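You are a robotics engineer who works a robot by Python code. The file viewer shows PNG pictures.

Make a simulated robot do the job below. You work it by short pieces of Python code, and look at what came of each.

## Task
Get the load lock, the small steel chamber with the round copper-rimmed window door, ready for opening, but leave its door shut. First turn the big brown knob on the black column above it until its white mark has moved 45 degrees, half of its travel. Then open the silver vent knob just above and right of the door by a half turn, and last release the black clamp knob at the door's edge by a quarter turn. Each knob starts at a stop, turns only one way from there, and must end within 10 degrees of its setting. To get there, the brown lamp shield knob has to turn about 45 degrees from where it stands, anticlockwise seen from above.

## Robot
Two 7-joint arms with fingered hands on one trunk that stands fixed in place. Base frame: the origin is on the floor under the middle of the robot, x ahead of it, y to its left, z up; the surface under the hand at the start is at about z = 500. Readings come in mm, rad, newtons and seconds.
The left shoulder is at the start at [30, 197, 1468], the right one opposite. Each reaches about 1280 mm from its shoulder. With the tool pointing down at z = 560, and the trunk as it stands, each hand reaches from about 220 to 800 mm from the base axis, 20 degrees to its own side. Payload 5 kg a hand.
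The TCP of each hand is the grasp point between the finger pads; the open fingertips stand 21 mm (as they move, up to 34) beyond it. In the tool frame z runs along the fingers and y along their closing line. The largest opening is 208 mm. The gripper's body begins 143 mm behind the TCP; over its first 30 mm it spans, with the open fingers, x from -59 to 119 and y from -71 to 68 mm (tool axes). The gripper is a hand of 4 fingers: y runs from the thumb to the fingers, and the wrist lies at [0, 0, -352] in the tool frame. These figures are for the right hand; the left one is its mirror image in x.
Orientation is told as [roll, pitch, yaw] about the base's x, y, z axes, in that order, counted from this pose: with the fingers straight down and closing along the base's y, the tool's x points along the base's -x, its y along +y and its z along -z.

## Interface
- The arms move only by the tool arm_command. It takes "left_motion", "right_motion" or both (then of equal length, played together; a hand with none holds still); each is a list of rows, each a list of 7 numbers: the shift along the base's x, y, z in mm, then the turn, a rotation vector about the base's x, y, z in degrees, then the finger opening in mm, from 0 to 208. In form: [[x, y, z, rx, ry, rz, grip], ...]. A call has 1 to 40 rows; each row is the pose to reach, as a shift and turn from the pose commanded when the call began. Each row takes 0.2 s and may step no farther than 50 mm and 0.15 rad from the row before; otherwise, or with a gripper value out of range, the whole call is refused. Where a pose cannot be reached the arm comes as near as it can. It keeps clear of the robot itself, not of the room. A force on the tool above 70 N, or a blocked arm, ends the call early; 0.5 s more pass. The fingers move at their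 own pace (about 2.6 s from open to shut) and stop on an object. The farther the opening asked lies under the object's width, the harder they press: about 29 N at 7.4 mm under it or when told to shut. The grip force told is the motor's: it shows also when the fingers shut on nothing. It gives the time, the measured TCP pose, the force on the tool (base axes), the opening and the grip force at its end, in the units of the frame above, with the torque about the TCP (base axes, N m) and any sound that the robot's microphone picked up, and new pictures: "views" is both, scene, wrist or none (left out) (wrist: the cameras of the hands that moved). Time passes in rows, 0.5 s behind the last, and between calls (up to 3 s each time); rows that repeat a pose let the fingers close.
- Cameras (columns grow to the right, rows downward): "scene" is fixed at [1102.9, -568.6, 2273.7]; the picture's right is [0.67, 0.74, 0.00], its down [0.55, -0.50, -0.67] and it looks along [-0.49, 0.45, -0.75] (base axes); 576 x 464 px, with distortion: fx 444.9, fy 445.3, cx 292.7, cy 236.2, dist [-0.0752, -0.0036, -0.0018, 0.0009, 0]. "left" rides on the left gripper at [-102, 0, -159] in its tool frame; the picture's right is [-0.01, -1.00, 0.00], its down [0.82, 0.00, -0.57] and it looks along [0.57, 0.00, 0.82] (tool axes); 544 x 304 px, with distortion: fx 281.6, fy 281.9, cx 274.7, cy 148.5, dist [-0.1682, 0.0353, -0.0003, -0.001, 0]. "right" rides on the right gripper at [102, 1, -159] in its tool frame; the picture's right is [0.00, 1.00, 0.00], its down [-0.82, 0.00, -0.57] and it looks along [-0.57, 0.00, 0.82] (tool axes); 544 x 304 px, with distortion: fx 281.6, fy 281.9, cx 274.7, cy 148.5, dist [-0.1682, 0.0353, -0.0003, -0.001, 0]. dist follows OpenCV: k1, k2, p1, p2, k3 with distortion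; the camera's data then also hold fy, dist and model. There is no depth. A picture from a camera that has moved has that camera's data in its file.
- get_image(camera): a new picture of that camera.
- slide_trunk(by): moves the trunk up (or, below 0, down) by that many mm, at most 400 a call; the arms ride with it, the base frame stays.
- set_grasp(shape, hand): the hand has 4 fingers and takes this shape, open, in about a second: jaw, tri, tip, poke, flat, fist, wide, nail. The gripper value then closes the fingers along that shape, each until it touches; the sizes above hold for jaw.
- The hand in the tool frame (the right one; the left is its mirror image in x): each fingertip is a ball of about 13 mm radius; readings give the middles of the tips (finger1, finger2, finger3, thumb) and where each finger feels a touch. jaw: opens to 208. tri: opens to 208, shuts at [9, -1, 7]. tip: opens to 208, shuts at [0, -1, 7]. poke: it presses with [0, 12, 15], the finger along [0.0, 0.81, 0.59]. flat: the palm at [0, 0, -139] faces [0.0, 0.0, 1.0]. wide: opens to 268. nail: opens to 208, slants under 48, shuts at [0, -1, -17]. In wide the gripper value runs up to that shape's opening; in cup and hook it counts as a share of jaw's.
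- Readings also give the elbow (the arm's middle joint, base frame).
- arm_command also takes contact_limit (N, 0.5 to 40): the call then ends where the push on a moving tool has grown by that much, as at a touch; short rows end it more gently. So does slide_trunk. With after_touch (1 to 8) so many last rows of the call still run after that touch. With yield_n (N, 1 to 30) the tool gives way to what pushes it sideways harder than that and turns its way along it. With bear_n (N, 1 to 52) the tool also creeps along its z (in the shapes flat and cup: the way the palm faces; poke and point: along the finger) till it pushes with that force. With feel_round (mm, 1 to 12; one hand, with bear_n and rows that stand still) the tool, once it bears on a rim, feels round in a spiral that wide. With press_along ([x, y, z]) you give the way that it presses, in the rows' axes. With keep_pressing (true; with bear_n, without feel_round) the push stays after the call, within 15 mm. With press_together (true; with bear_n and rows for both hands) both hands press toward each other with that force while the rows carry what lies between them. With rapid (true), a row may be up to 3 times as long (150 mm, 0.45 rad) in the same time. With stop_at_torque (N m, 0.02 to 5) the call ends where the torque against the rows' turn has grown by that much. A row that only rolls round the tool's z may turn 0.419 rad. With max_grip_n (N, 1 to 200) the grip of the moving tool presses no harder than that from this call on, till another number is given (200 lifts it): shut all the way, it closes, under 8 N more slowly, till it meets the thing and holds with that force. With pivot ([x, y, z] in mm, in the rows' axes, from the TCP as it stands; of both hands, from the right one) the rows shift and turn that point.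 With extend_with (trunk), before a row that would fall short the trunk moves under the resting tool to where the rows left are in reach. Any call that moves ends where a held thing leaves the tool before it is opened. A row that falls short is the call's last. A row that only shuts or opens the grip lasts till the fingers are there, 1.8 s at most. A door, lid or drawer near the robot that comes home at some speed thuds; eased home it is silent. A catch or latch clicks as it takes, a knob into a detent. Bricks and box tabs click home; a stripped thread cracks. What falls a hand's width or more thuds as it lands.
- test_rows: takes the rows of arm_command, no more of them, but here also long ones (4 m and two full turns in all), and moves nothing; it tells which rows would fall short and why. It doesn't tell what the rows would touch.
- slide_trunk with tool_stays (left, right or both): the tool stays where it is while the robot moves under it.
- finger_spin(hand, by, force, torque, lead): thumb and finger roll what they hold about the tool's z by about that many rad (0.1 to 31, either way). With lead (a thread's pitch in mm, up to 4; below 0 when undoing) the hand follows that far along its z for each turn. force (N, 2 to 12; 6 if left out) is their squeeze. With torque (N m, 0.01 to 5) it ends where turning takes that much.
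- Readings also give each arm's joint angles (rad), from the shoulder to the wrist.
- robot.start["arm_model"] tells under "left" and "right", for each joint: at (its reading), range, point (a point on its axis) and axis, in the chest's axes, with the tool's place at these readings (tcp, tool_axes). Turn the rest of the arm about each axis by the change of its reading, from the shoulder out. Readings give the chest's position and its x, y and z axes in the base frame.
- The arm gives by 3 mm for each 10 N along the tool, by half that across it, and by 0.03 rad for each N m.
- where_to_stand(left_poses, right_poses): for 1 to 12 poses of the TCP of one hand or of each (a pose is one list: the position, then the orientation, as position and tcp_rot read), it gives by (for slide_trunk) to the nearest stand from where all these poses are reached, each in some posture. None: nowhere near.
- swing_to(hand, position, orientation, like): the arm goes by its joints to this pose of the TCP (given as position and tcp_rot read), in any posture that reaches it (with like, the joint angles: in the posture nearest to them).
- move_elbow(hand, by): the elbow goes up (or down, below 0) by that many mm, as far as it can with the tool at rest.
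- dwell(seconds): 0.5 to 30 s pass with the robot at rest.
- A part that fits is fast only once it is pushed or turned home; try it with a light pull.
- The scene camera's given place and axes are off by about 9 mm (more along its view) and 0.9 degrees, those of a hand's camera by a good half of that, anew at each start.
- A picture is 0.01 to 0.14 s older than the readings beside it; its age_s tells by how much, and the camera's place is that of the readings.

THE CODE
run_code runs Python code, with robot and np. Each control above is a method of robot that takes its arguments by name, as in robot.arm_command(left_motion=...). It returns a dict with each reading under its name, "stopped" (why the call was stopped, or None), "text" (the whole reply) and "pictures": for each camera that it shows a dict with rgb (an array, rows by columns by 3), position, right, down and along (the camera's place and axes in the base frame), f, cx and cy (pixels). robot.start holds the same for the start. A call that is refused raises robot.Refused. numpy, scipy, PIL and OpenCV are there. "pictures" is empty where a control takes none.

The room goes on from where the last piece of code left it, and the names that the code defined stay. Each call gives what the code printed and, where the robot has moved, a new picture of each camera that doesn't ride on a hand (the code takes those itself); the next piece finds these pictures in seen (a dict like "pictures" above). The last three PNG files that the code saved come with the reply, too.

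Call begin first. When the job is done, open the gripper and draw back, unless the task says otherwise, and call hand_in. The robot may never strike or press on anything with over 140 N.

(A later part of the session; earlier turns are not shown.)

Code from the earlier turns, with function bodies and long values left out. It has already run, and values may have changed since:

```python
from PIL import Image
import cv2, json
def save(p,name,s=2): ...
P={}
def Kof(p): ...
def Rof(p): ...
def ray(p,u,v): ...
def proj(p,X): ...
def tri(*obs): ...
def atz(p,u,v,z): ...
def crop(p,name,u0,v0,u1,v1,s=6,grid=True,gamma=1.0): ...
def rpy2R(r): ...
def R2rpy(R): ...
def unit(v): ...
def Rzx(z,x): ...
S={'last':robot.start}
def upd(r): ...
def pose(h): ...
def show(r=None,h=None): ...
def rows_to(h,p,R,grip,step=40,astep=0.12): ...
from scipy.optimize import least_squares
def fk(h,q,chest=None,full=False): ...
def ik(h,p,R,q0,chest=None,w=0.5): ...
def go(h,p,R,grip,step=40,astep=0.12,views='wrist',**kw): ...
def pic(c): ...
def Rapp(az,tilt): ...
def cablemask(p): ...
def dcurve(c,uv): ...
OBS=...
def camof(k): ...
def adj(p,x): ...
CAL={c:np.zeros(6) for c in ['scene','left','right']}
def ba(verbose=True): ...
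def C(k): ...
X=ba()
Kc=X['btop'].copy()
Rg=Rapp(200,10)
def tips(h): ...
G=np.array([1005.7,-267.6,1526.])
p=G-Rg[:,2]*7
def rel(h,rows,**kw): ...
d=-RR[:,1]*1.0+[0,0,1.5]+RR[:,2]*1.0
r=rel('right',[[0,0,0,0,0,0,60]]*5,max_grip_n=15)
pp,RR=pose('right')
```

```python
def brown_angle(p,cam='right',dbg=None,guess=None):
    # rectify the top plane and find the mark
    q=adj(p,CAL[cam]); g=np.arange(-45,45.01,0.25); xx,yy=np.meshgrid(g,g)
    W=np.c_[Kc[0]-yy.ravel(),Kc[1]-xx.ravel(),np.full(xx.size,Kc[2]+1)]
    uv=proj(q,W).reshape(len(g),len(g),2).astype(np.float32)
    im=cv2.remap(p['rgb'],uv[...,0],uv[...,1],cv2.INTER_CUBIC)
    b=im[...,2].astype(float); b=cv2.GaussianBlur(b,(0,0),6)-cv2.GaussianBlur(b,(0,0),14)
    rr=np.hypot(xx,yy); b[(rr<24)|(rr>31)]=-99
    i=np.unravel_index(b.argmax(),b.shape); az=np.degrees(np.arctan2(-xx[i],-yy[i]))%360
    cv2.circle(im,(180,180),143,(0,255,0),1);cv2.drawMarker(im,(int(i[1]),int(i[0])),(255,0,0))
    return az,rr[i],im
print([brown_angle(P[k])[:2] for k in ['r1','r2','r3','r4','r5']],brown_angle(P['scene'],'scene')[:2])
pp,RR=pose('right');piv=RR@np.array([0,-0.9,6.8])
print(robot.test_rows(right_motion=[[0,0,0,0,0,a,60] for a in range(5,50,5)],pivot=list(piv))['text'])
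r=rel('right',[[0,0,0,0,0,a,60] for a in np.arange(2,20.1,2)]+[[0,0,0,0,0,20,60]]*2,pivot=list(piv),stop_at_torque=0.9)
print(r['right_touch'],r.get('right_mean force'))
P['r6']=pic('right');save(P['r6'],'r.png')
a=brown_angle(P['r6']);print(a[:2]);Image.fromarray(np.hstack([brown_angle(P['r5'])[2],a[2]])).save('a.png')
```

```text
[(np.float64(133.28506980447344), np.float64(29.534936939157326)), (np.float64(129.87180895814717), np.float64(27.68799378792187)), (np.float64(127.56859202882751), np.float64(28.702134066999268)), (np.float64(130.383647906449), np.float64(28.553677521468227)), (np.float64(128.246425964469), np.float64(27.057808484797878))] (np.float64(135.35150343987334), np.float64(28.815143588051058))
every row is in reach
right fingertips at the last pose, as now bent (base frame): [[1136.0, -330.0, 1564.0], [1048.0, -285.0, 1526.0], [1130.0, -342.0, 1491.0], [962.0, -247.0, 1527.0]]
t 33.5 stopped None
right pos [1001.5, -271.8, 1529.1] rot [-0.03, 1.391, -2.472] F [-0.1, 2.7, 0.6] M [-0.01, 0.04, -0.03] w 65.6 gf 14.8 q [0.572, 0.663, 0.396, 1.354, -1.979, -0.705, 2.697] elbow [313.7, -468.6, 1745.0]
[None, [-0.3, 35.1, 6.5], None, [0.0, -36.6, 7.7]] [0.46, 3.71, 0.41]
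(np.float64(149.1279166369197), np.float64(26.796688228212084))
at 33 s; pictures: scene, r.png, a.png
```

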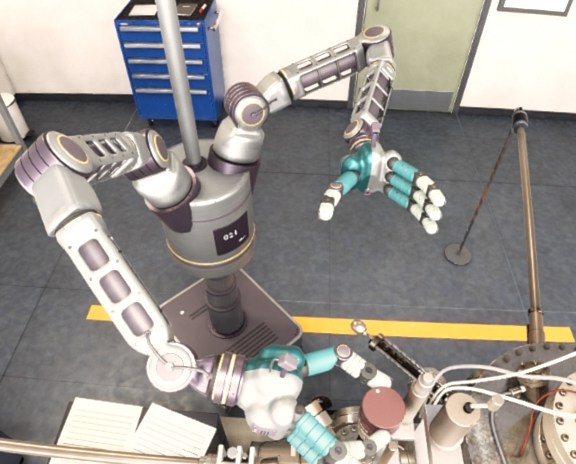

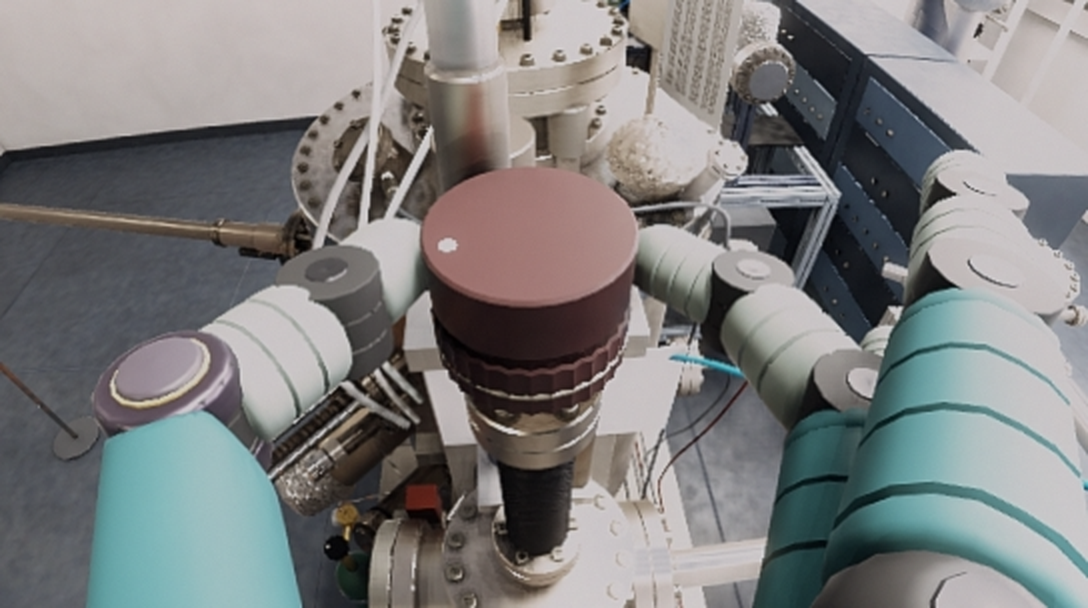

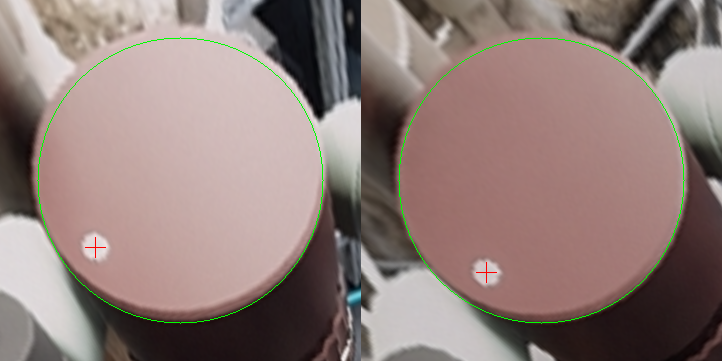

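```python
print('scene',brown_angle(seen['scene'],'scene')[:2])
pp,RR=pose('right');piv=RR@np.array([0,-0.9,6.8])
rows=[[0,0,0,0,0,a,60] for a in np.linspace(0,25,15)[1:]]+[[0,0,0,0,0,25,60]]*2
t=robot.test_rows(right_motion=rows,pivot=list(piv))['text'];print(t)
if t.startswith('every'):
    r=rel('right',rows,pivot=list(piv),stop_at_torque=0.9)
    print(r['right_touch'],r.get('right_mean force'))
    P['r7']=pic('right');save(P['r7'],'r.png')
    a=brown_angle(P['r7']);print(a[:2])
    s=pic('scene');b=brown_angle(s,'scene');print('scene',b[:2])
    Image.fromarray(np.vstack([np.hstack([brown_angle(P['r5'])[2],a[2]]),np.hstack([brown_angle(P['scene'],'scene')[2],b[2]])])).save('a.png')
```

```text
scene (np.float64(153.21287327022856), np.float64(28.84549358218715))
every row is in reach
right fingertips at the last pose, as now bent (base frame): [[1136.0, -330.0, 1564.0], [1047.0, -285.0, 1526.0], [1130.0, -342.0, 1491.0], [962.0, -247.0, 1527.0]]
t 37.2 stopped None
right pos [1003.9, -274.7, 1526.7] rot [-0.016, 1.395, -2.048] F [2.0, 1.0, -0.2] M [0.06, 0.16, -0.05] w 64.8 gf 15.4 q [0.234, 1.059, -0.548, 0.552, -1.583, -1.576, 2.993] elbow [448.1, -381.3, 1613.1]
[None, [0.3, 34.5, 7.1], None, [-0.7, -35.8, 7.5]] [0.18, 1.32, 0.44]
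(np.float64(172.54570118725155), np.float64(26.978000296537918))
scene (np.float64(174.98688624496418), np.float64(28.609439001839934))
at 37 s; pictures: scene, r.png, a.png
```

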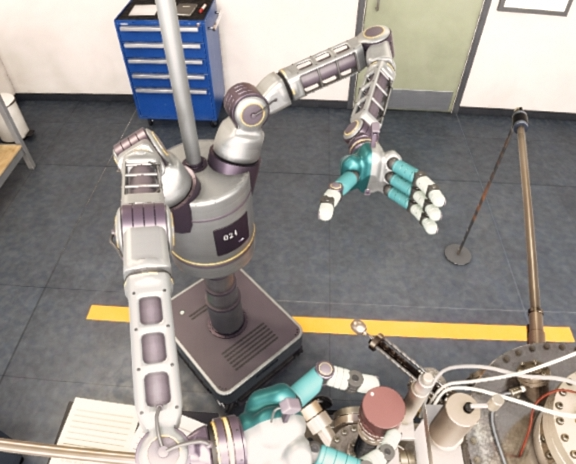

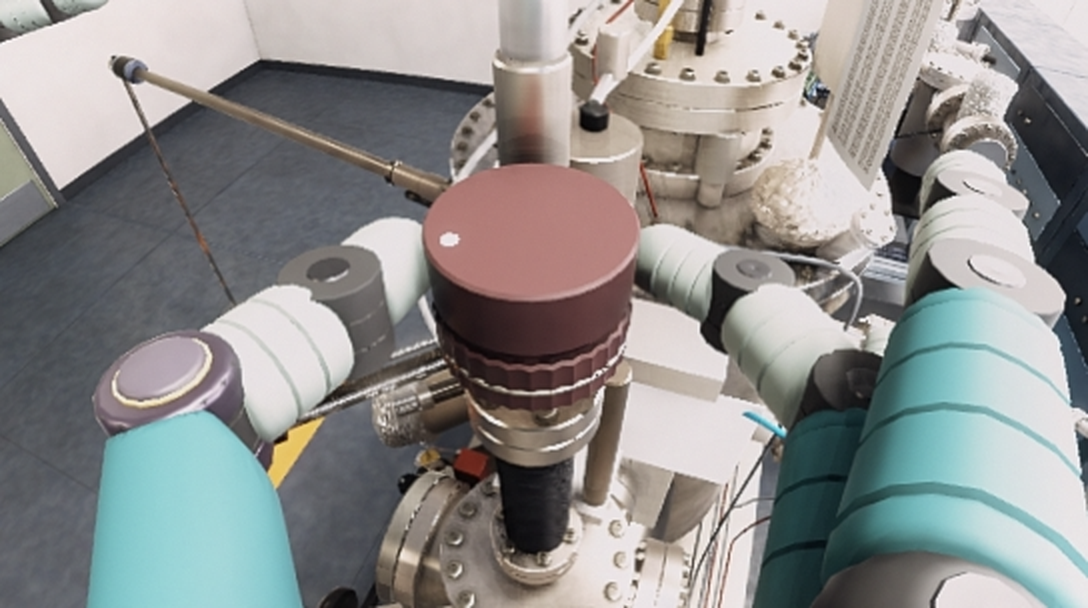

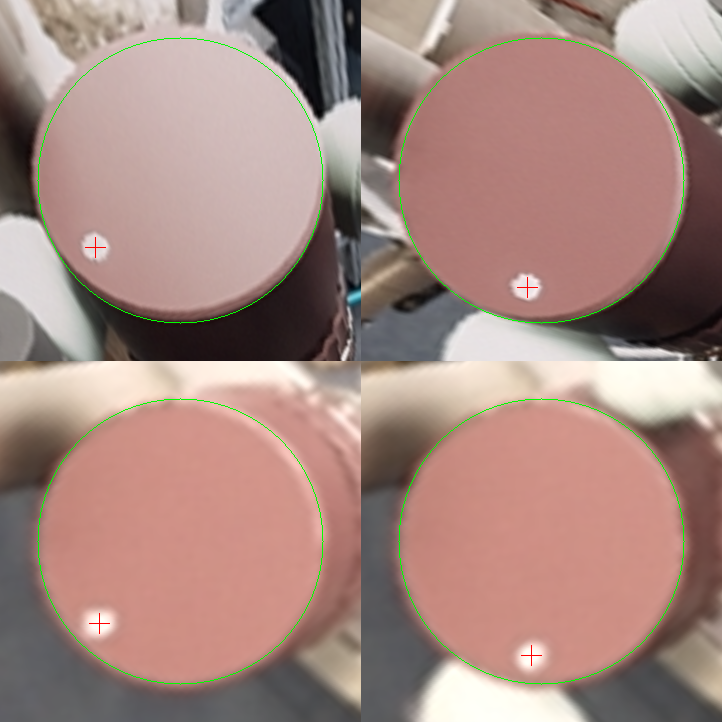

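```python
r=rel('right',[[0,0,0,0,0,0,100]]*3)
pp,RR=pose('right');piv=RR@np.array([0,-0.9,6.8])
r=rel('right',[[0,0,0,0,0,-a,100] for a in np.linspace(0,28,15)[1:]],pivot=list(piv))
pp,RR=pose('right');print(pp+RR@np.array([0,-0.9,6.8]))
s=pic('scene');print('scene',brown_angle(s,'scene')[:2])
save(pic('right'),'r.png')
```

```text
t 40.0 stopped None
right pos [1002.0, -272.7, 1527.4] rot [0.023, 1.396, -2.007] F [0.0, 0.4, 0.1] M [-0.05, 0.01, -0.01] w 98.8 gf 0.1 q [0.229, 1.052, -0.548, 0.572, -1.583, -1.574, 2.976] elbow [446.0, -378.7, 1619.1]
t 43.9 stopped None
right pos [1000.8, -271.4, 1527.3] rot [0.001, 1.396, -2.518] F [-0.3, 0.8, -0.1] M [-0.04, 0.01, 0.0] w 98.7 gf 0.1 q [-0.075, 0.661, -0.597, 1.45, -1.372, -1.03, 2.552] elbow [352.3, -320.2, 1802.8]
[1005.71515512 -266.7640097  1526.11727259]
scene (np.float64(174.53615718676338), np.float64(28.881222273304154))
at 44 s; pictures: scene, r.png
```

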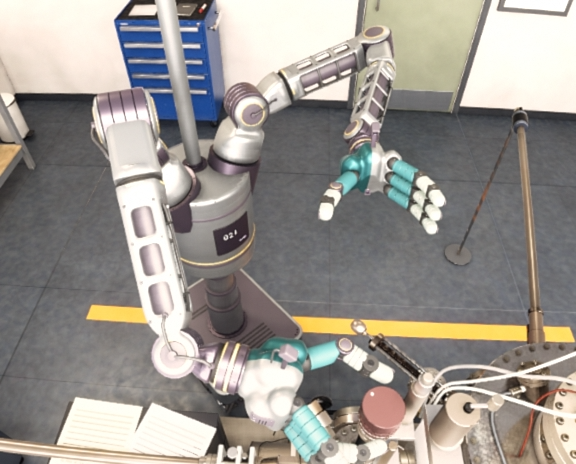

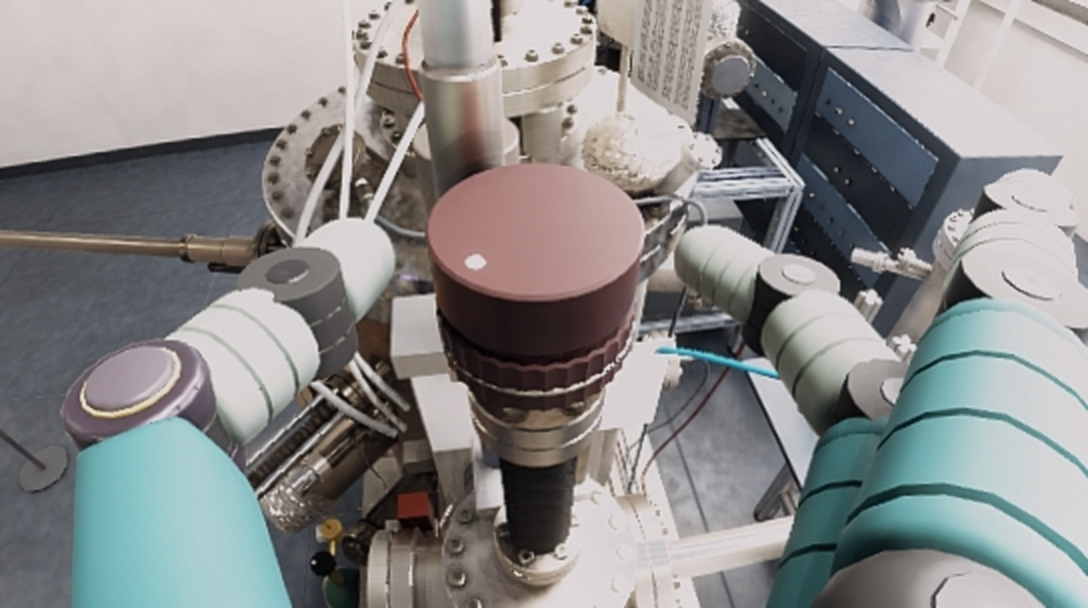

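```python
pp,RR=pose('right');d=RR[:,1]*0.8
r=rel('right',[list(d)+[0,0,0,82]]*3)
r=rel('right',[[0,0,0,0,0,0,60]]*5,max_grip_n=15);print(r['right_touch'],r.get('right_mean force'))
print('scene',brown_angle(pic('scene'),'scene')[:2], brown_angle(pic('right'))[:2])
pp,RR=pose('right');piv=RR@np.array([0,-0.9,6.8])
r=rel('right',[[0,0,0,0,0,a,60] for a in [1,2,3,4,5,6,6.3,6.3,6.3]],pivot=list(piv),stop_at_torque=0.9)
print('scene',[brown_angle(pic('scene'),'scene')[:2] for i in range(2)], brown_angle(pic('right'))[:2])
```

```text
t 45.3 stopped None
right pos [1000.9, -271.5, 1527.0] rot [0.001, 1.396, -2.518] F [1.2, 0.1, 0.0] M [0.0, 0.05, 0.0] w 81.5 gf 0.1 q [-0.075, 0.66, -0.597, 1.45, -1.37, -1.03, 2.55] elbow [352.3, -320.2, 1802.8]
t 47.4 stopped None
right pos [1000.3, -270.5, 1527.8] rot [0.001, 1.396, -2.518] F [2.0, 0.3, 0.1] M [0.0, -0.02, 0.01] w 66.4 gf 14.7 q [-0.075, 0.661, -0.597, 1.449, -1.372, -1.03, 2.553] elbow [352.3, -320.2, 1802.8]
[None, [-0.8, 34.7, 7.3], None, [0.2, -35.8, 6.8]] [0.74, 0.39, -0.09]
scene (np.float64(174.53615718676338), np.float64(28.881222273304154)) (np.float64(175.19204603696954), np.float64(26.844459391092233))
t 49.3 stopped None
right pos [1000.3, -270.2, 1526.3] rot [-0.007, 1.397, -2.415] F [3.3, 2.0, 0.2] M [0.01, -0.04, -0.03] w 66.8 gf 14.9 q [-0.016, 0.717, -0.592, 1.318, -1.464, -1.152, 2.641] elbow [371.1, -332.7, 1781.8]
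scene [(np.float64(181.48145717088707), np.float64(29.00969665473943)), (np.float64(181.48145717088707), np.float64(29.00969665473943))] (np.float64(177.8590986336769), np.float64(26.76868506296116))
at 49 s; pictures: scene
```

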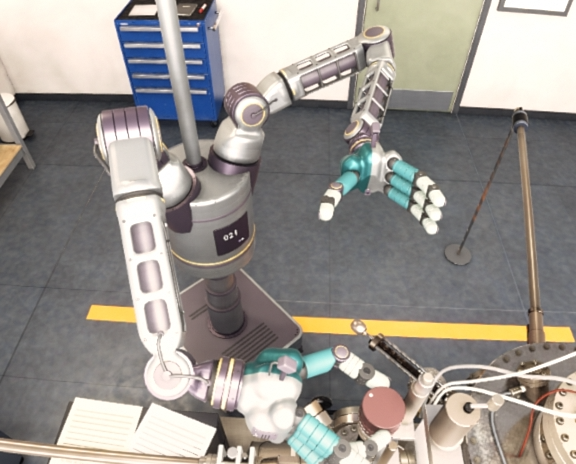

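```python
r=rel('right',[[0,0,0,0,0,0,102]]*3)
pp,RR=pose('right')
r=rel('right',[list(-RR[:,2]*k)+[0,0,0,102] for k in [10,25,45,70,100,130,160]])
s=pic('scene');P['r8']=pic('right')
a=brown_angle(P['r8']);b=brown_angle(s,'scene');print(a[:2],b[:2])
Image.fromarray(np.vstack([np.hstack([brown_angle(P['r1'])[2],a[2]]),np.hstack([brown_angle(P['scene'],'scene')[2],b[2]])])).save('a.png')
save(P['r8'],'r.png')
```

```text
t 52.2 stopped None
right pos [1000.8, -270.1, 1526.3] rot [-0.012, 1.395, -2.422] F [0.5, 0.4, 0.0] M [-0.01, 0.01, 0.02] w 100.7 gf 0.0 q [-0.016, 0.721, -0.592, 1.314, -1.464, -1.152, 2.644] elbow [371.4, -328.9, 1777.3]
t 54.9 stopped None
right pos [881.9, -374.8, 1554.5] rot [-0.012, 1.395, -2.422] F [-0.5, 0.0, 1.0] M [-0.02, 0.01, -0.01] w 100.9 gf 0.1 q [0.072, 0.529, -0.648, 1.499, -1.576, -1.304, 2.592] elbow [296.4, -375.4, 1823.3]
(np.float64(180.5456575934157), np.float64(26.251190449196777)) (np.float64(181.48145717088707), np.float64(29.00969665473943))
at 55 s; pictures: scene, a.png, r.png
```

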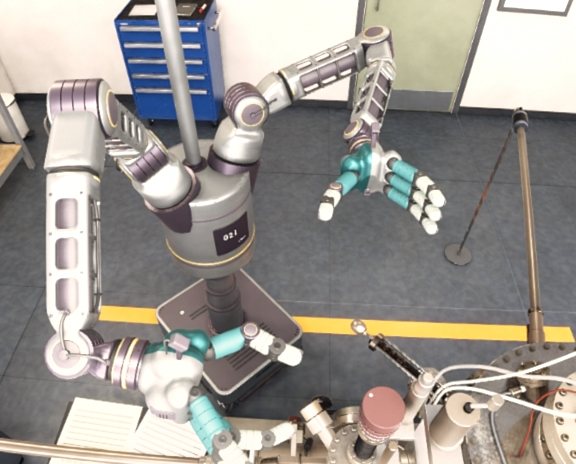

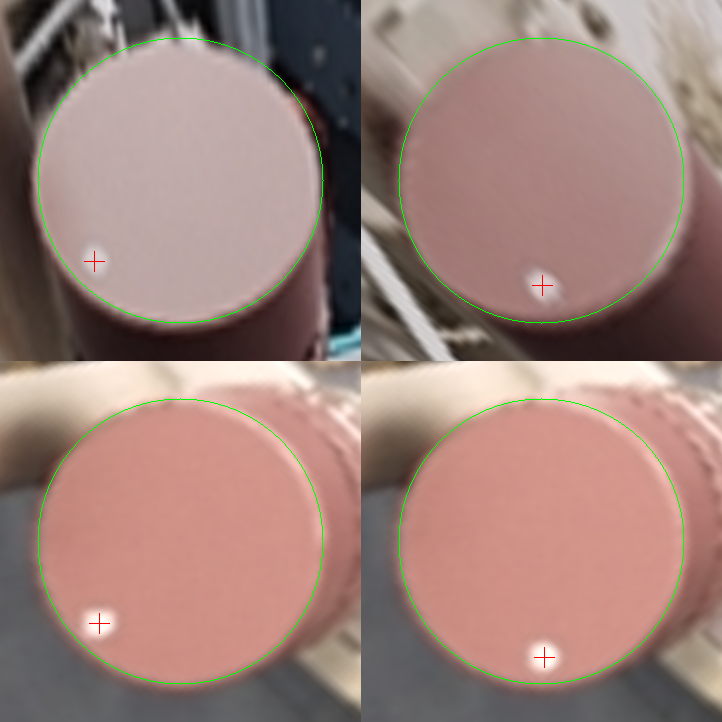

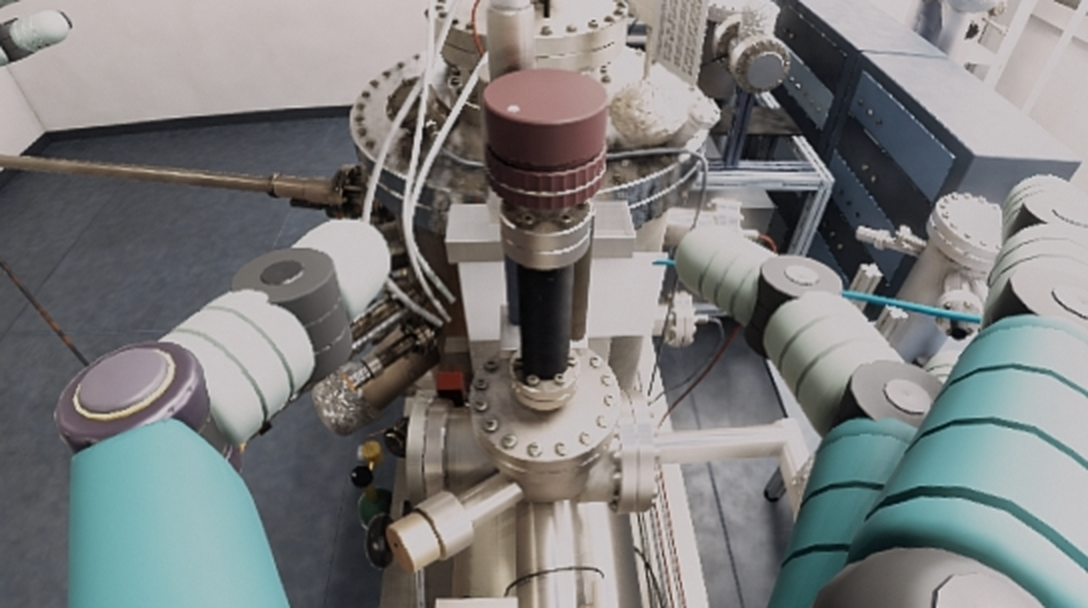

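```python
Rr=Rapp(185,15);p=[760,-300,1480]
print(robot.test_rows(right_motion=rows_to('right',p,Rr,100))['text'])
r=go('right',p,Rr,100)
Rr=Rapp(180,18);p=[745,-255,1285]
print(robot.test_rows(right_motion=rows_to('right',p,Rr,100))['text'])
r=go('right',p,Rr,100)
P['r9']=pic('right');save(P['r9'],'r.png');crop(P['r9'],'a.png',190,70,330,220,7)
```

```text
every row is in reach
right fingertips at the last pose, as now bent (base frame): [[767.0, -466.0, 1522.0], [775.0, -364.0, 1479.0], [748.0, -467.0, 1450.0], [760.0, -236.0, 1479.0]]
t 57.1 stopped None
right pos [760.9, -303.4, 1480.7] rot [0.019, 1.309, -3.031] F [-0.3, 0.8, 0.7] M [0.0, 0.07, -0.02] w 100.4 gf 0.1 q [-0.374, 0.134, -0.641, 2.379, -0.424, -0.702, 1.545] elbow [129.4, -345.6, 1913.5]
every row is in reach
right fingertips at the last pose, as now bent (base frame): [[738.0, -418.0, 1326.0], [753.0, -317.0, 1282.0], [715.0, -418.0, 1256.0], [750.0, -188.0, 1284.0]]
t 59.5 stopped None
right pos [746.0, -253.5, 1285.5] rot [0.003, 1.26, -3.138] F [-0.1, 0.2, -0.2] M [0.06, 0.0, 0.05] w 100.4 gf 0.1 q [-0.33, 0.648, -0.593, 2.468, -0.161, -1.206, 1.58] elbow [337.5, -243.2, 1833.9]
at 60 s; pictures: scene, r.png, a.png
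```

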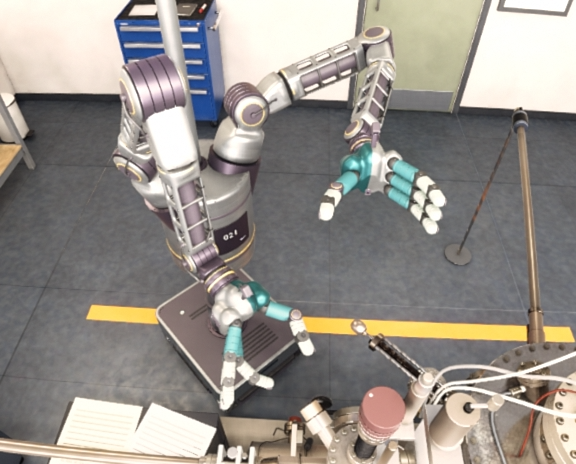

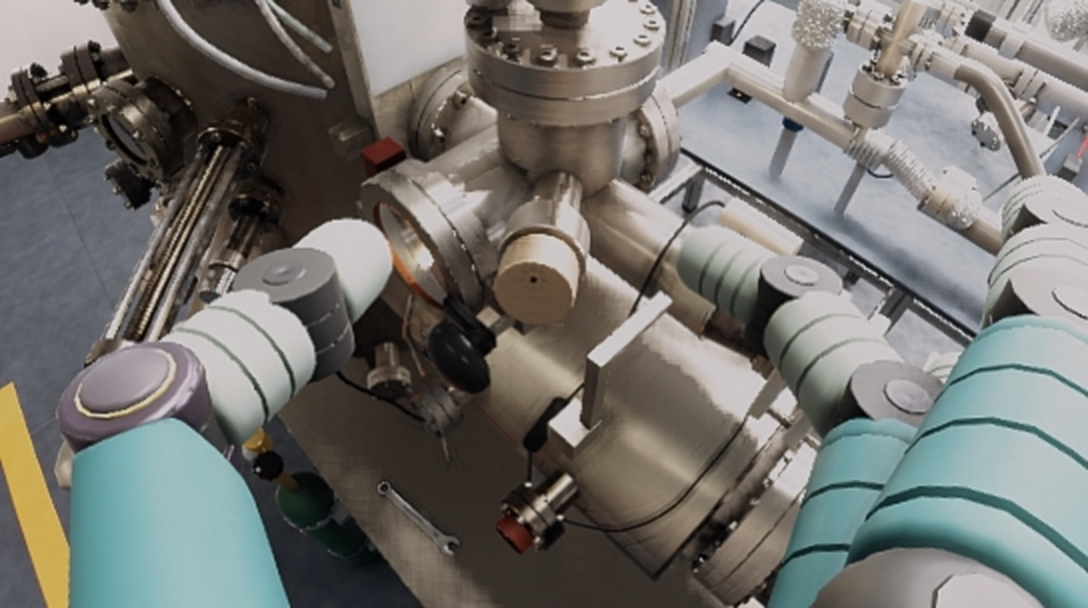

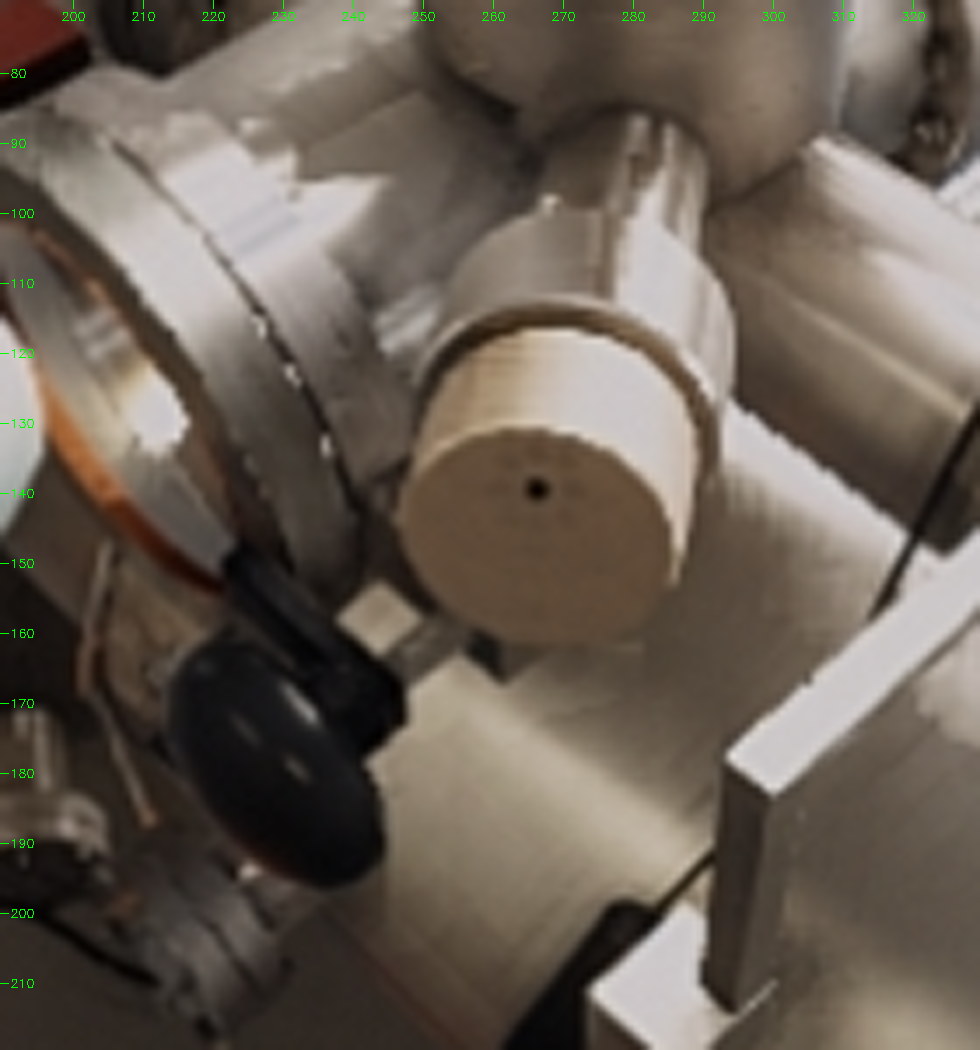

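```python
Rr=Rapp(160,0);p=[735,-205,1195]
t=robot.test_rows(right_motion=rows_to('right',p,Rr,100))['text'];print(t)
if t.startswith('every'):
    r=go('right',p,Rr,100)
    P['r10']=pic('right');save(P['r10'],'r.png');crop(P['r10'],'a.png',190,40,350,190,7)
```

```text
every row is in reach
right fingertips at the last pose, as now bent (base frame): [[659.0, -353.0, 1231.0], [720.0, -267.0, 1194.0], [659.0, -352.0, 1157.0], [762.0, -145.0, 1195.0]]
t 61.0 stopped None
right pos [733.7, -206.1, 1192.7] rot [0.912, 1.567, -2.588] F [0.3, 1.2, 0.1] M [0.02, 0.01, 0.04] w 100.4 gf 0.0 q [-0.312, 1.213, -0.25, 2.26, 0.593, -1.834, 1.616] elbow [473.2, -117.9, 1634.4]
at 61 s; pictures: scene, r.png, a.png
```

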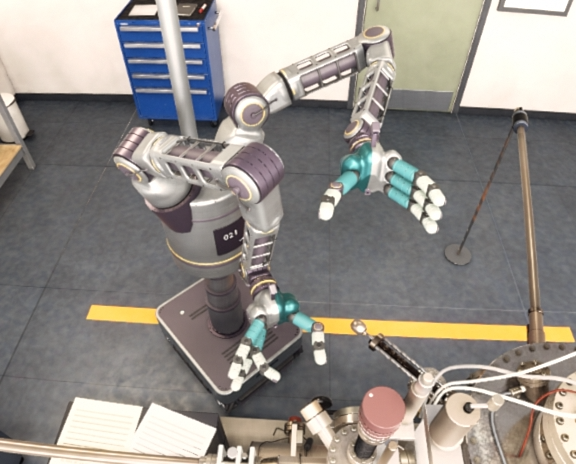

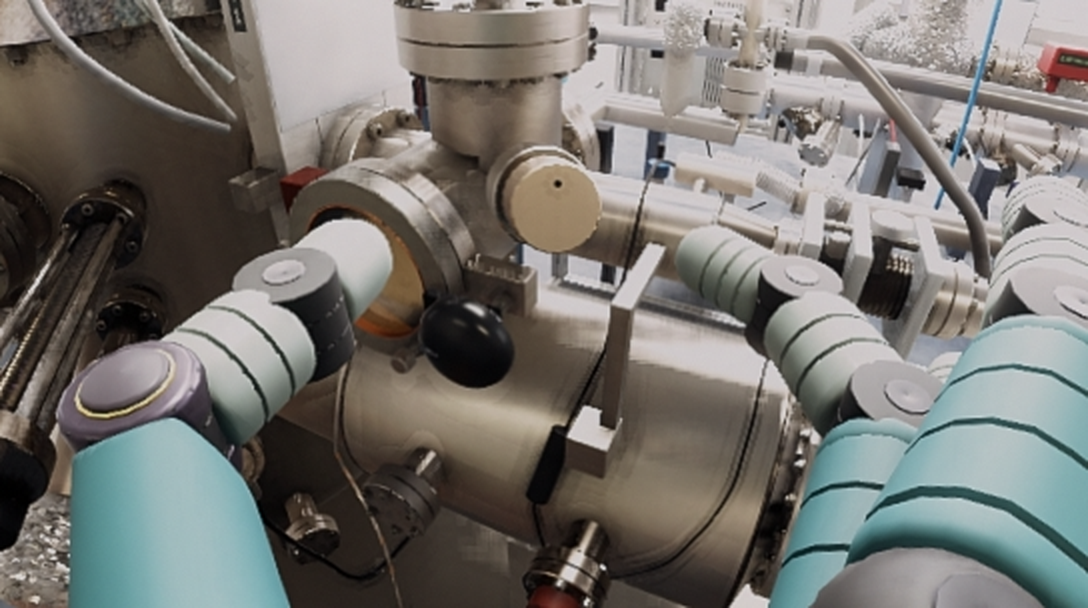

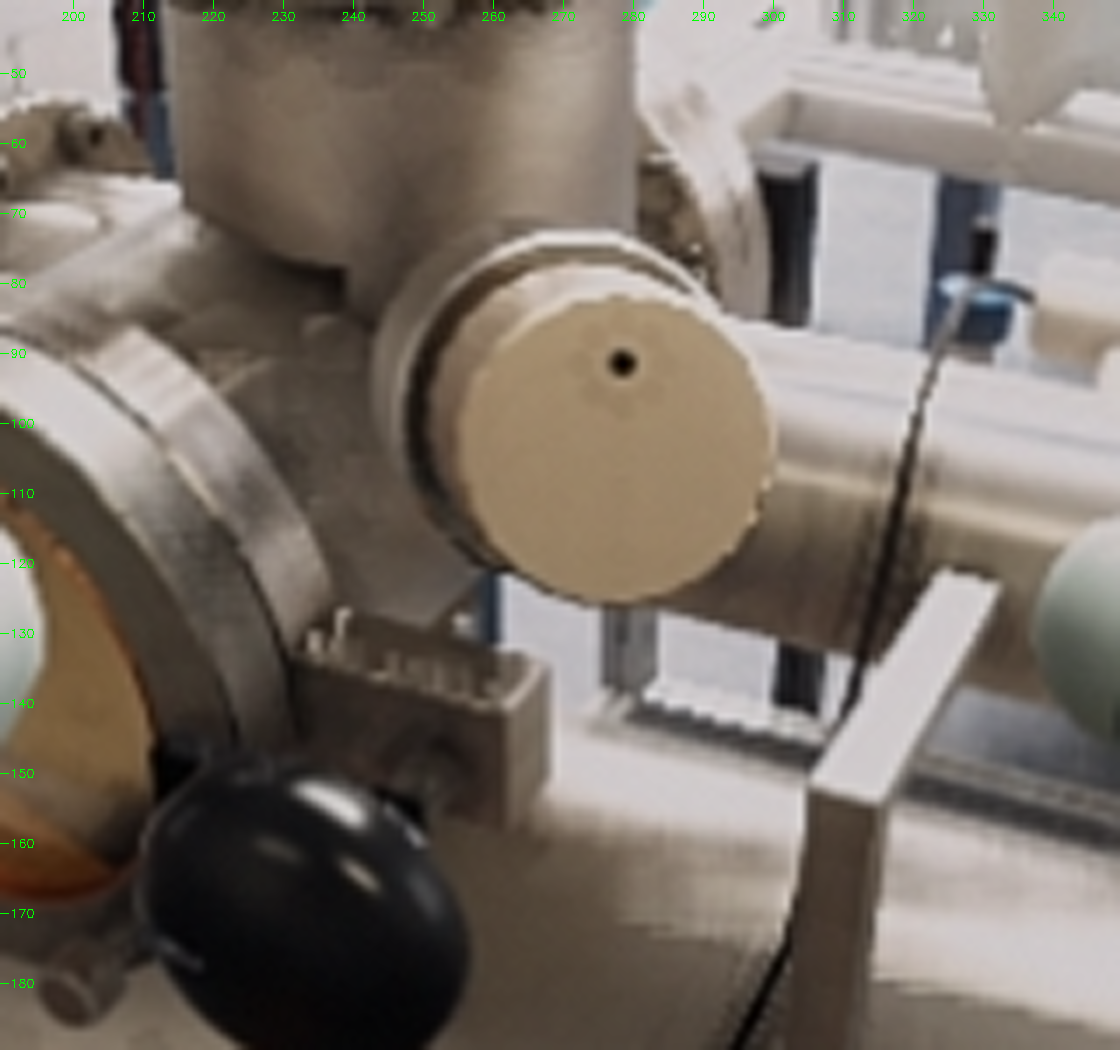

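```python
OBS['vmark'].update({'r9':(266.2,139.4),'r10':(278.4,91.4)})
OBS['blk'].update({'r9':(228.8,178.8),'r10':(233.2,171.2)})
crop(P['r8'],'a.png',170,220,290,304,9)
crop(P['r9'],'b.png',110,50,300,290,4)
crop(P['r10'],'c.png',120,70,340,260,5,gamma=0.6)
print(proj(C('r9'),np.array([X[k] for k in ['cube','wr','ball','yel']])),proj(C('r10'),np.array([X[k] for k in ['cube']])),proj(C('r8'),np.array([X[k] for k in ['vmark','cube','ball','yel']])))
```

```text
[[191.23506621  74.86183941]
 [191.97595855 243.89629304]
 [133.88201213 232.77248578]
 [126.81162991 217.61685442]] [[152.58957167  87.56362527]] [[197.6129829  271.82355123]
 [224.49469999 189.66570668]
 [180.6885208  237.77509216]
 [185.51998869 224.22354119]]
at 61 s; pictures: a.png, b.png, c.png
```

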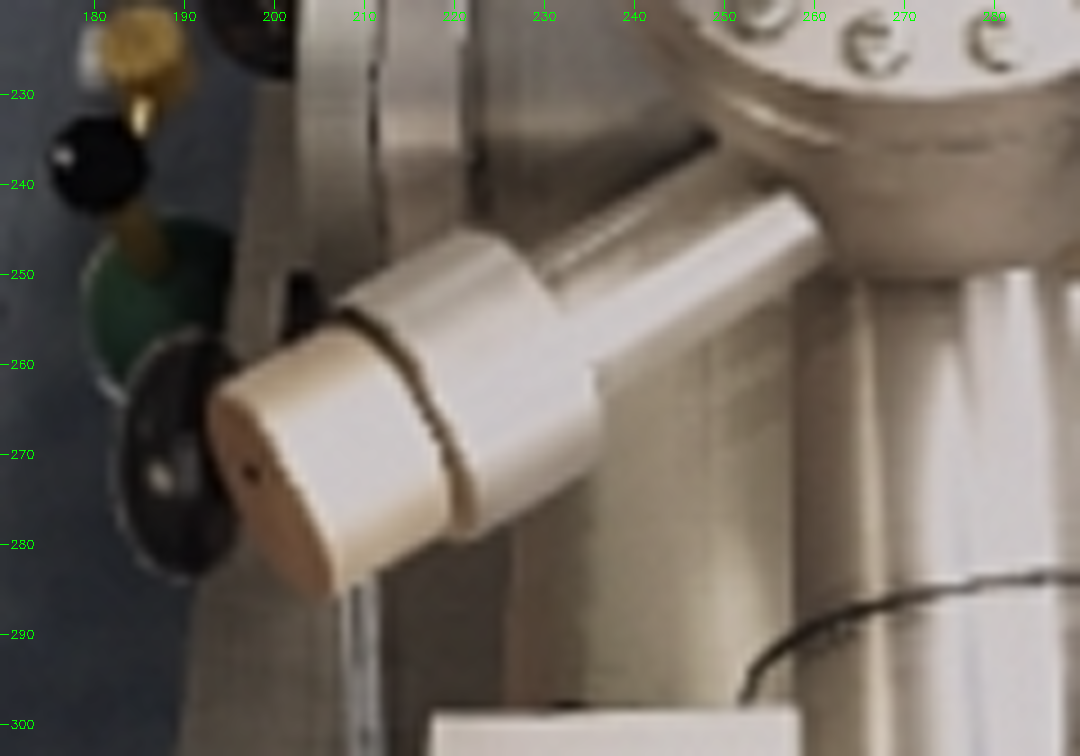

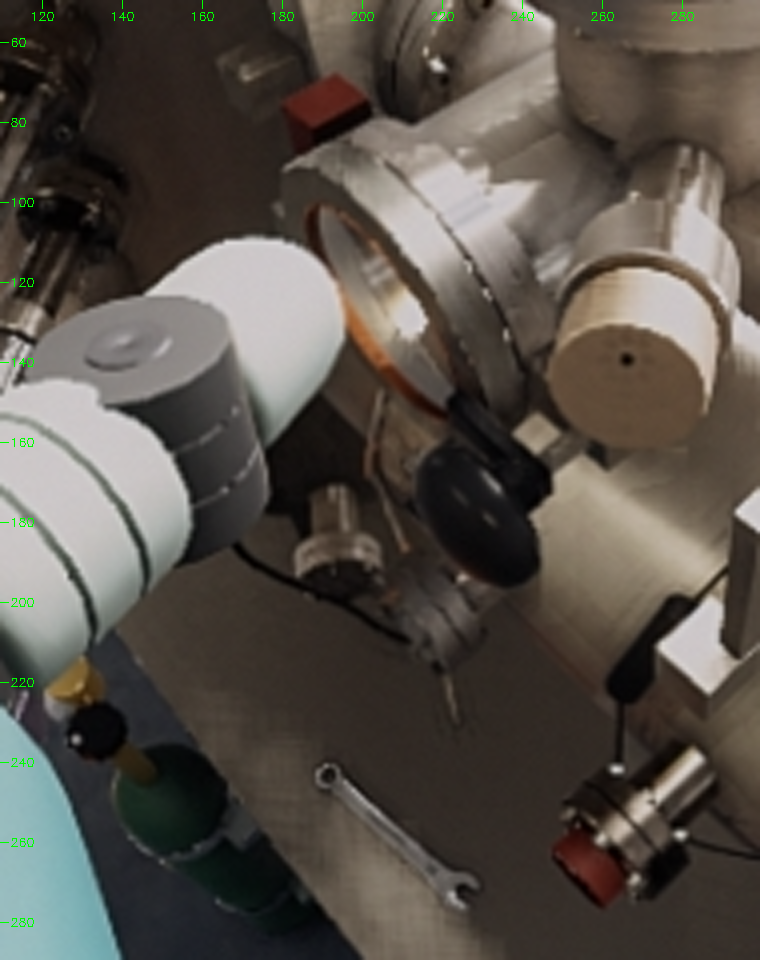

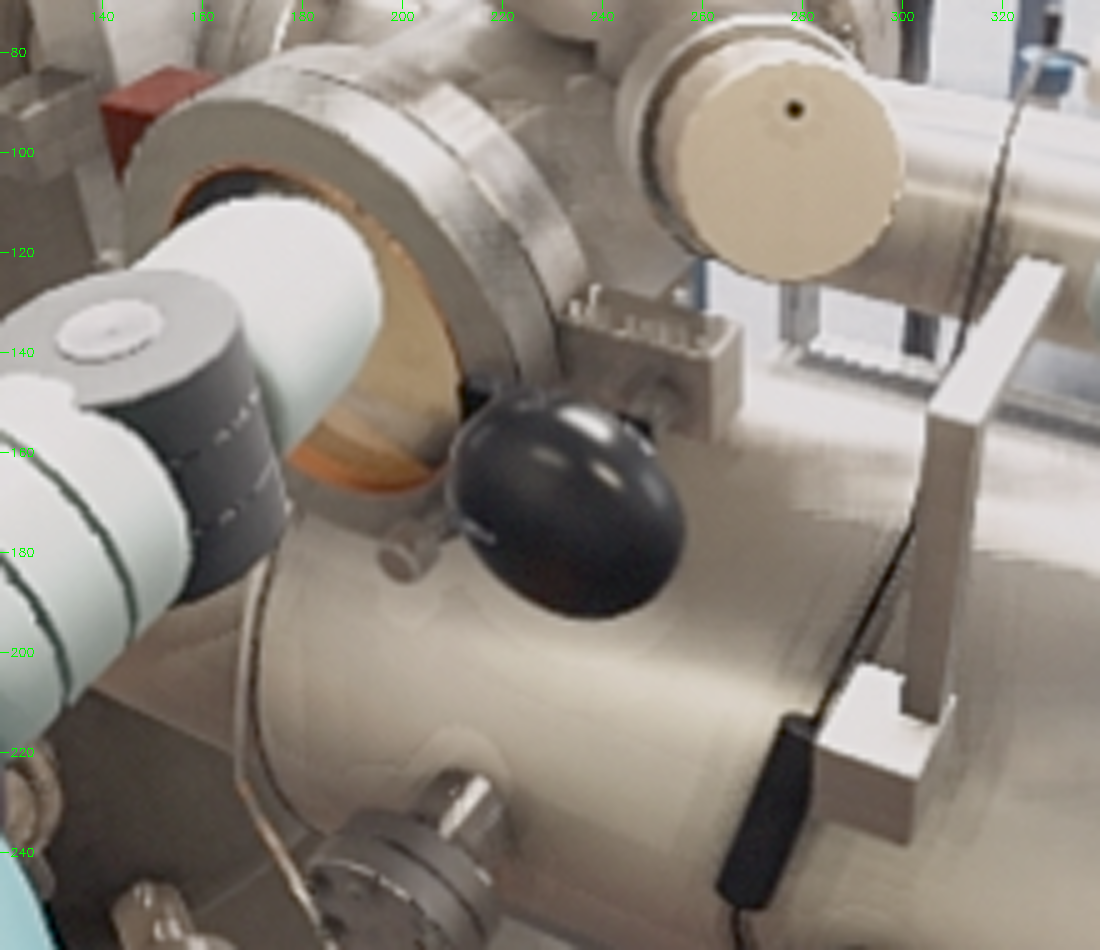

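```python
OBS['vmark']['r8']=(197.4,271.9)
OBS['cube'].update({'r9':(191,75.5)})
OBS['wr']['r9']=(191.3,243.3);OBS['ball'].update({'r9':(133.5,232.2),'r8':(180.5,237.8)})
OBS['yel']['r8']=(185.3,224.2)
OBS['blk']['r8']=(189.8,270.5)
OBS['brkF']={'r9':(299.8,183.2),'r10':(314.3,154.6),'r1':(262,261)}
OBS['brkF'].pop('r1')
OBS['brkL']={'r9':(293.3,177.6),'r10':(305.2,151.5)}
OBS['brkB']={'r9':(333.5,153),'r10':(332.3,123)}
OBS.pop('brkB')
X=ba()
face={'r10':[(255,101),(277.5,82),(300.2,103),(277,125.8),(262,87.7),(293.5,88),(294,118.5),(261,119)],
'r9':[(246.7,144),(265,130.5),(285.6,148),(268,162),(252,134.5),(280,136.5),(281,158.5),(253,157)],
'r8':[(192.7,265),(195.5,263.5),(200.3,269.5),(206.2,282),(205.5,285.8),(198,279),(194.5,273)],
'r1':[(234.8,249),(243,246.3),(255,252),(250,256.2),(240,254)],
'l1':[(317.8,123),(328,110.8),(333.6,118),(323,131.3)]}
back={'r9':[(268,116.2),(254,121),(285,126)],'r8':[(208,256),(214.5,263),(219.3,275)],'r1':[(246,233.4),(258,238.5),(239,236)],'r10':[(251,100),(273,77.3),(259,83)]}
def basis(a):
    a=unit(a);u=unit(np.cross([0,0,1],a));return a,u,np.cross(a,u)
def circ(c,a,R,n=180):
    a,u,w=basis(a);t=np.linspace(0,2*np.pi,n)[:,None];return c+R*(np.cos(t)*u+np.sin(t)*w)
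def dpoly(uv,pt):
    A=uv[:-1];B=uv[1:];d=B-A;t=np.clip(((pt-A)*d).sum(1)/(d*d).sum(1),0,1);return np.linalg.norm(A+t[:,None]*d-pt,axis=1).min()
def ax(az,el): az,el=np.radians([az,el]);return np.array([np.cos(az)*np.cos(el),np.sin(az)*np.cos(el),np.sin(el)])
def f(x):
    c=x[:3];a=ax(x[3],x[4]);res=[]
    for dct,cc in ((face,c),(back,c-a*x[6])):
        for v,pts in dct.items():
            uv=proj(C(v),circ(cc,a,x[5]));res+=[dpoly(uv,np.array(pt)) for pt in pts]
    return res
s=least_squares(f,[822,-251,1172,175,20,19,28],loss='soft_l1',f_scale=.5);print(s.x.round(2),np.round(s.fun,1))
Vc=s.x[:3];Va=ax(*s.x[3:5]);Vr,Vl=s.x[5:]
def overlay(v,curves,box,s=6,gamma=1.0):
    u0,v0,u1,v1=box;a=P[v]['rgb'][v0:v1,u0:u1];a=(255*(a/255.)**gamma).astype(np.uint8)
    im=cv2.resize(a,None,fx=s,fy=s,interpolation=cv2.INTER_CUBIC).copy()
    for c in curves:
        uv=(proj(C(v),c)-[u0,v0]+.5)*s;cv2.polylines(im,[uv.astype(np.int32)],False,(0,255,0),1)
    return im
cur=[circ(Vc,Va,Vr),circ(Vc-Va*Vl,Va,Vr),np.array([Vc,Vc-Va*150]),circ(Vc-Va*125,Va,12.5)]
Image.fromarray(np.vstack([np.hstack([overlay('r8',cur,(180,214,280,304),5),overlay('r9',cur,(220,80,320,170),5)]),np.hstack([overlay('r1',cur,(200,180,300,270),5),overlay('l1',cur,(260,70,360,160),5)])])).save('a.png')
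```

```text
cost 22.066835251303377
scene [ 0.1   3.31 -1.93  0.18  0.26 -0.49]
left [-1.88 -0.08 -0.12 -0.28  0.24 -0.12]
right [ 4.9   0.93 -2.45 -0.35  0.49 -0.7 ]
l1 [-0.04 -0.66  0.02  0.08  0.03  0.05]
l2 [-0.46  0.35 -0.01 -0.05 -0.05 -0.07]
l3 [ 0.3   0.27 -0.03 -0.07  0.04  0.01]
r1 [ 0.58 -0.23 -0.31  0.03  0.01  0.03]
r10 [ 0.1   0.02 -0.23 -0.    0.    0.03]
r2 [-0.51  0.5   0.74  0.   -0.01 -0.  ]
r8 [ 0.2  -0.28  0.22  0.03  0.03 -0.01]
r9 [ 0.03  0.11 -0.2  -0.02  0.02 -0.03]
right [ 0.02 -0.01 -0.45 -0.07 -0.01 -0.07]
scene [ 0.  0. -0.  0.  0. -0.]
vmark [ 825.1 -251.2 1181.4] [1.3 1.  1.9] {'l1': [0.1, -0.1], 'l3': [-0.2, -0.1], 'r1': [-0.1, -0.0], 'r10': [0.2, 0.0], 'r2': [0.1, -0.4], 'r8': [-0.1, 0.1], 'r9': [0.0, 0.2], 'right': [-0.1, -0.0]}
cube [1000.3 -119.2 1135.3] [1.7 1.2 2.4] {'l1': [-0.1, 0.0], 'l3': [-0.0, 0.5], 'r1': [0.2, -0.1], 'r2': [-0.2, 0.2], 'r9': [-0.0, -0.5], 'right': [-0.4, -0.1]}
wr [915.6  10.1 512.4] [ 3.3  2.7 10.2] {'l1': [-0.0, -0.0], 'r1': [-0.1, -0.0], 'r9': [0.2, 0.2], 'right': [0.1, 0.3]}
ball [924.7 195.2 567.6] [ 3.4  5.4 11.2] {'r1': [-0.1, 0.2], 'r2': [0.2, -0.3], 'r8': [-0.1, 0.1], 'r9': [0.0, 0.1], 'right': [-0.1, 0.1]}
yel [984.1 246.7 547.8] [ 4.1  7.1 13.6] {'r1': [-0.1, -0.0], 'r2': [0.0, 0.2], 'r8': [-0.0, 0.1], 'right': [0.2, 0.3]}
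wob [ 732.5   48.7 1096.9] [1.9 1.6 3.7] {'l1': [-0.3, -0.3], 'right': [-0.2, -1.0], 'scene': [-0.1, -0.1]}
blk [ 824.7 -197.9 1093.3] [1.5 1.1 2.4] {'l1': [0.4, 0.1], 'r1': [0.3, 0.2], 'r10': [-0.4, -0.1], 'r8': [0.3, -0.3], 'r9': [0.1, 0.2], 'right': [0.1, -0.1]}
bmark [ 986.6 -247.8 1541.6] [1.4 1.2 1.7] {'l2': [0.1, -0.0], 'r1': [0.1, -0.1], 'r2': [-0.1, 0.1], 'scene': [0.2, -0.0]}
btop [1006.8 -267.8 1539.7] [1.4 1.2 1.6] {'l2': [-0.4, -0.2], 'l3': [0.2, -0.3], 'r1': [0.0, 0.3], 'r2': [0.0, 0.2], 'right': [-0.2, 0.2], 'scene': [0.1, -0.1]}
mtop [1033.7 -212.4 1616.5] [1.6 1.4 1.6] {'l2': [-0.1, -0.2], 'l3': [-0.3, 0.0], 'right': [0.5, 0.0], 'scene': [-0.6, 0.4]}
gv [1105.2 -140.3 1502.2] [1.8 1.4 1.8] {'l2': [0.2, 0.8], 'l3': [0.7, 0.1], 'r1': [-0.1, -0.5], 'right': [0.0, 0.3], 'scene': [0.3, -0.2]}
brkF [ 817.5 -296.1 1097. ] [2.  1.4 2.7] {'r10': [0.2, 0.1], 'r9': [-0.1, -0.1]}
brkL [ 825.3 -287.5 1098.4] [2.  1.4 2.7] {'r10': [0.0, 0.0], 'r9': [-0.0, -0.0]}
[ 825.73 -251.03 1166.96  172.91   14.22   23.5    29.51] [0.6 0.7 0.5 0.4 0.5 0.5 0.4 0.4 0.  0.  0.4 0.1 0.2 0.2 0.4 0.4 0.2 0.3
 0.1 0.5 0.1 0.  0.3 0.5 0.  0.3 0.1 0.2 0.4 0.  0.2 0.9 0.5 1.2 0.8 0.3
 0.4 0.2 0.3 0.6 0.7 0.  0.6 0.3]
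at 61 s; pictures: a.png
```

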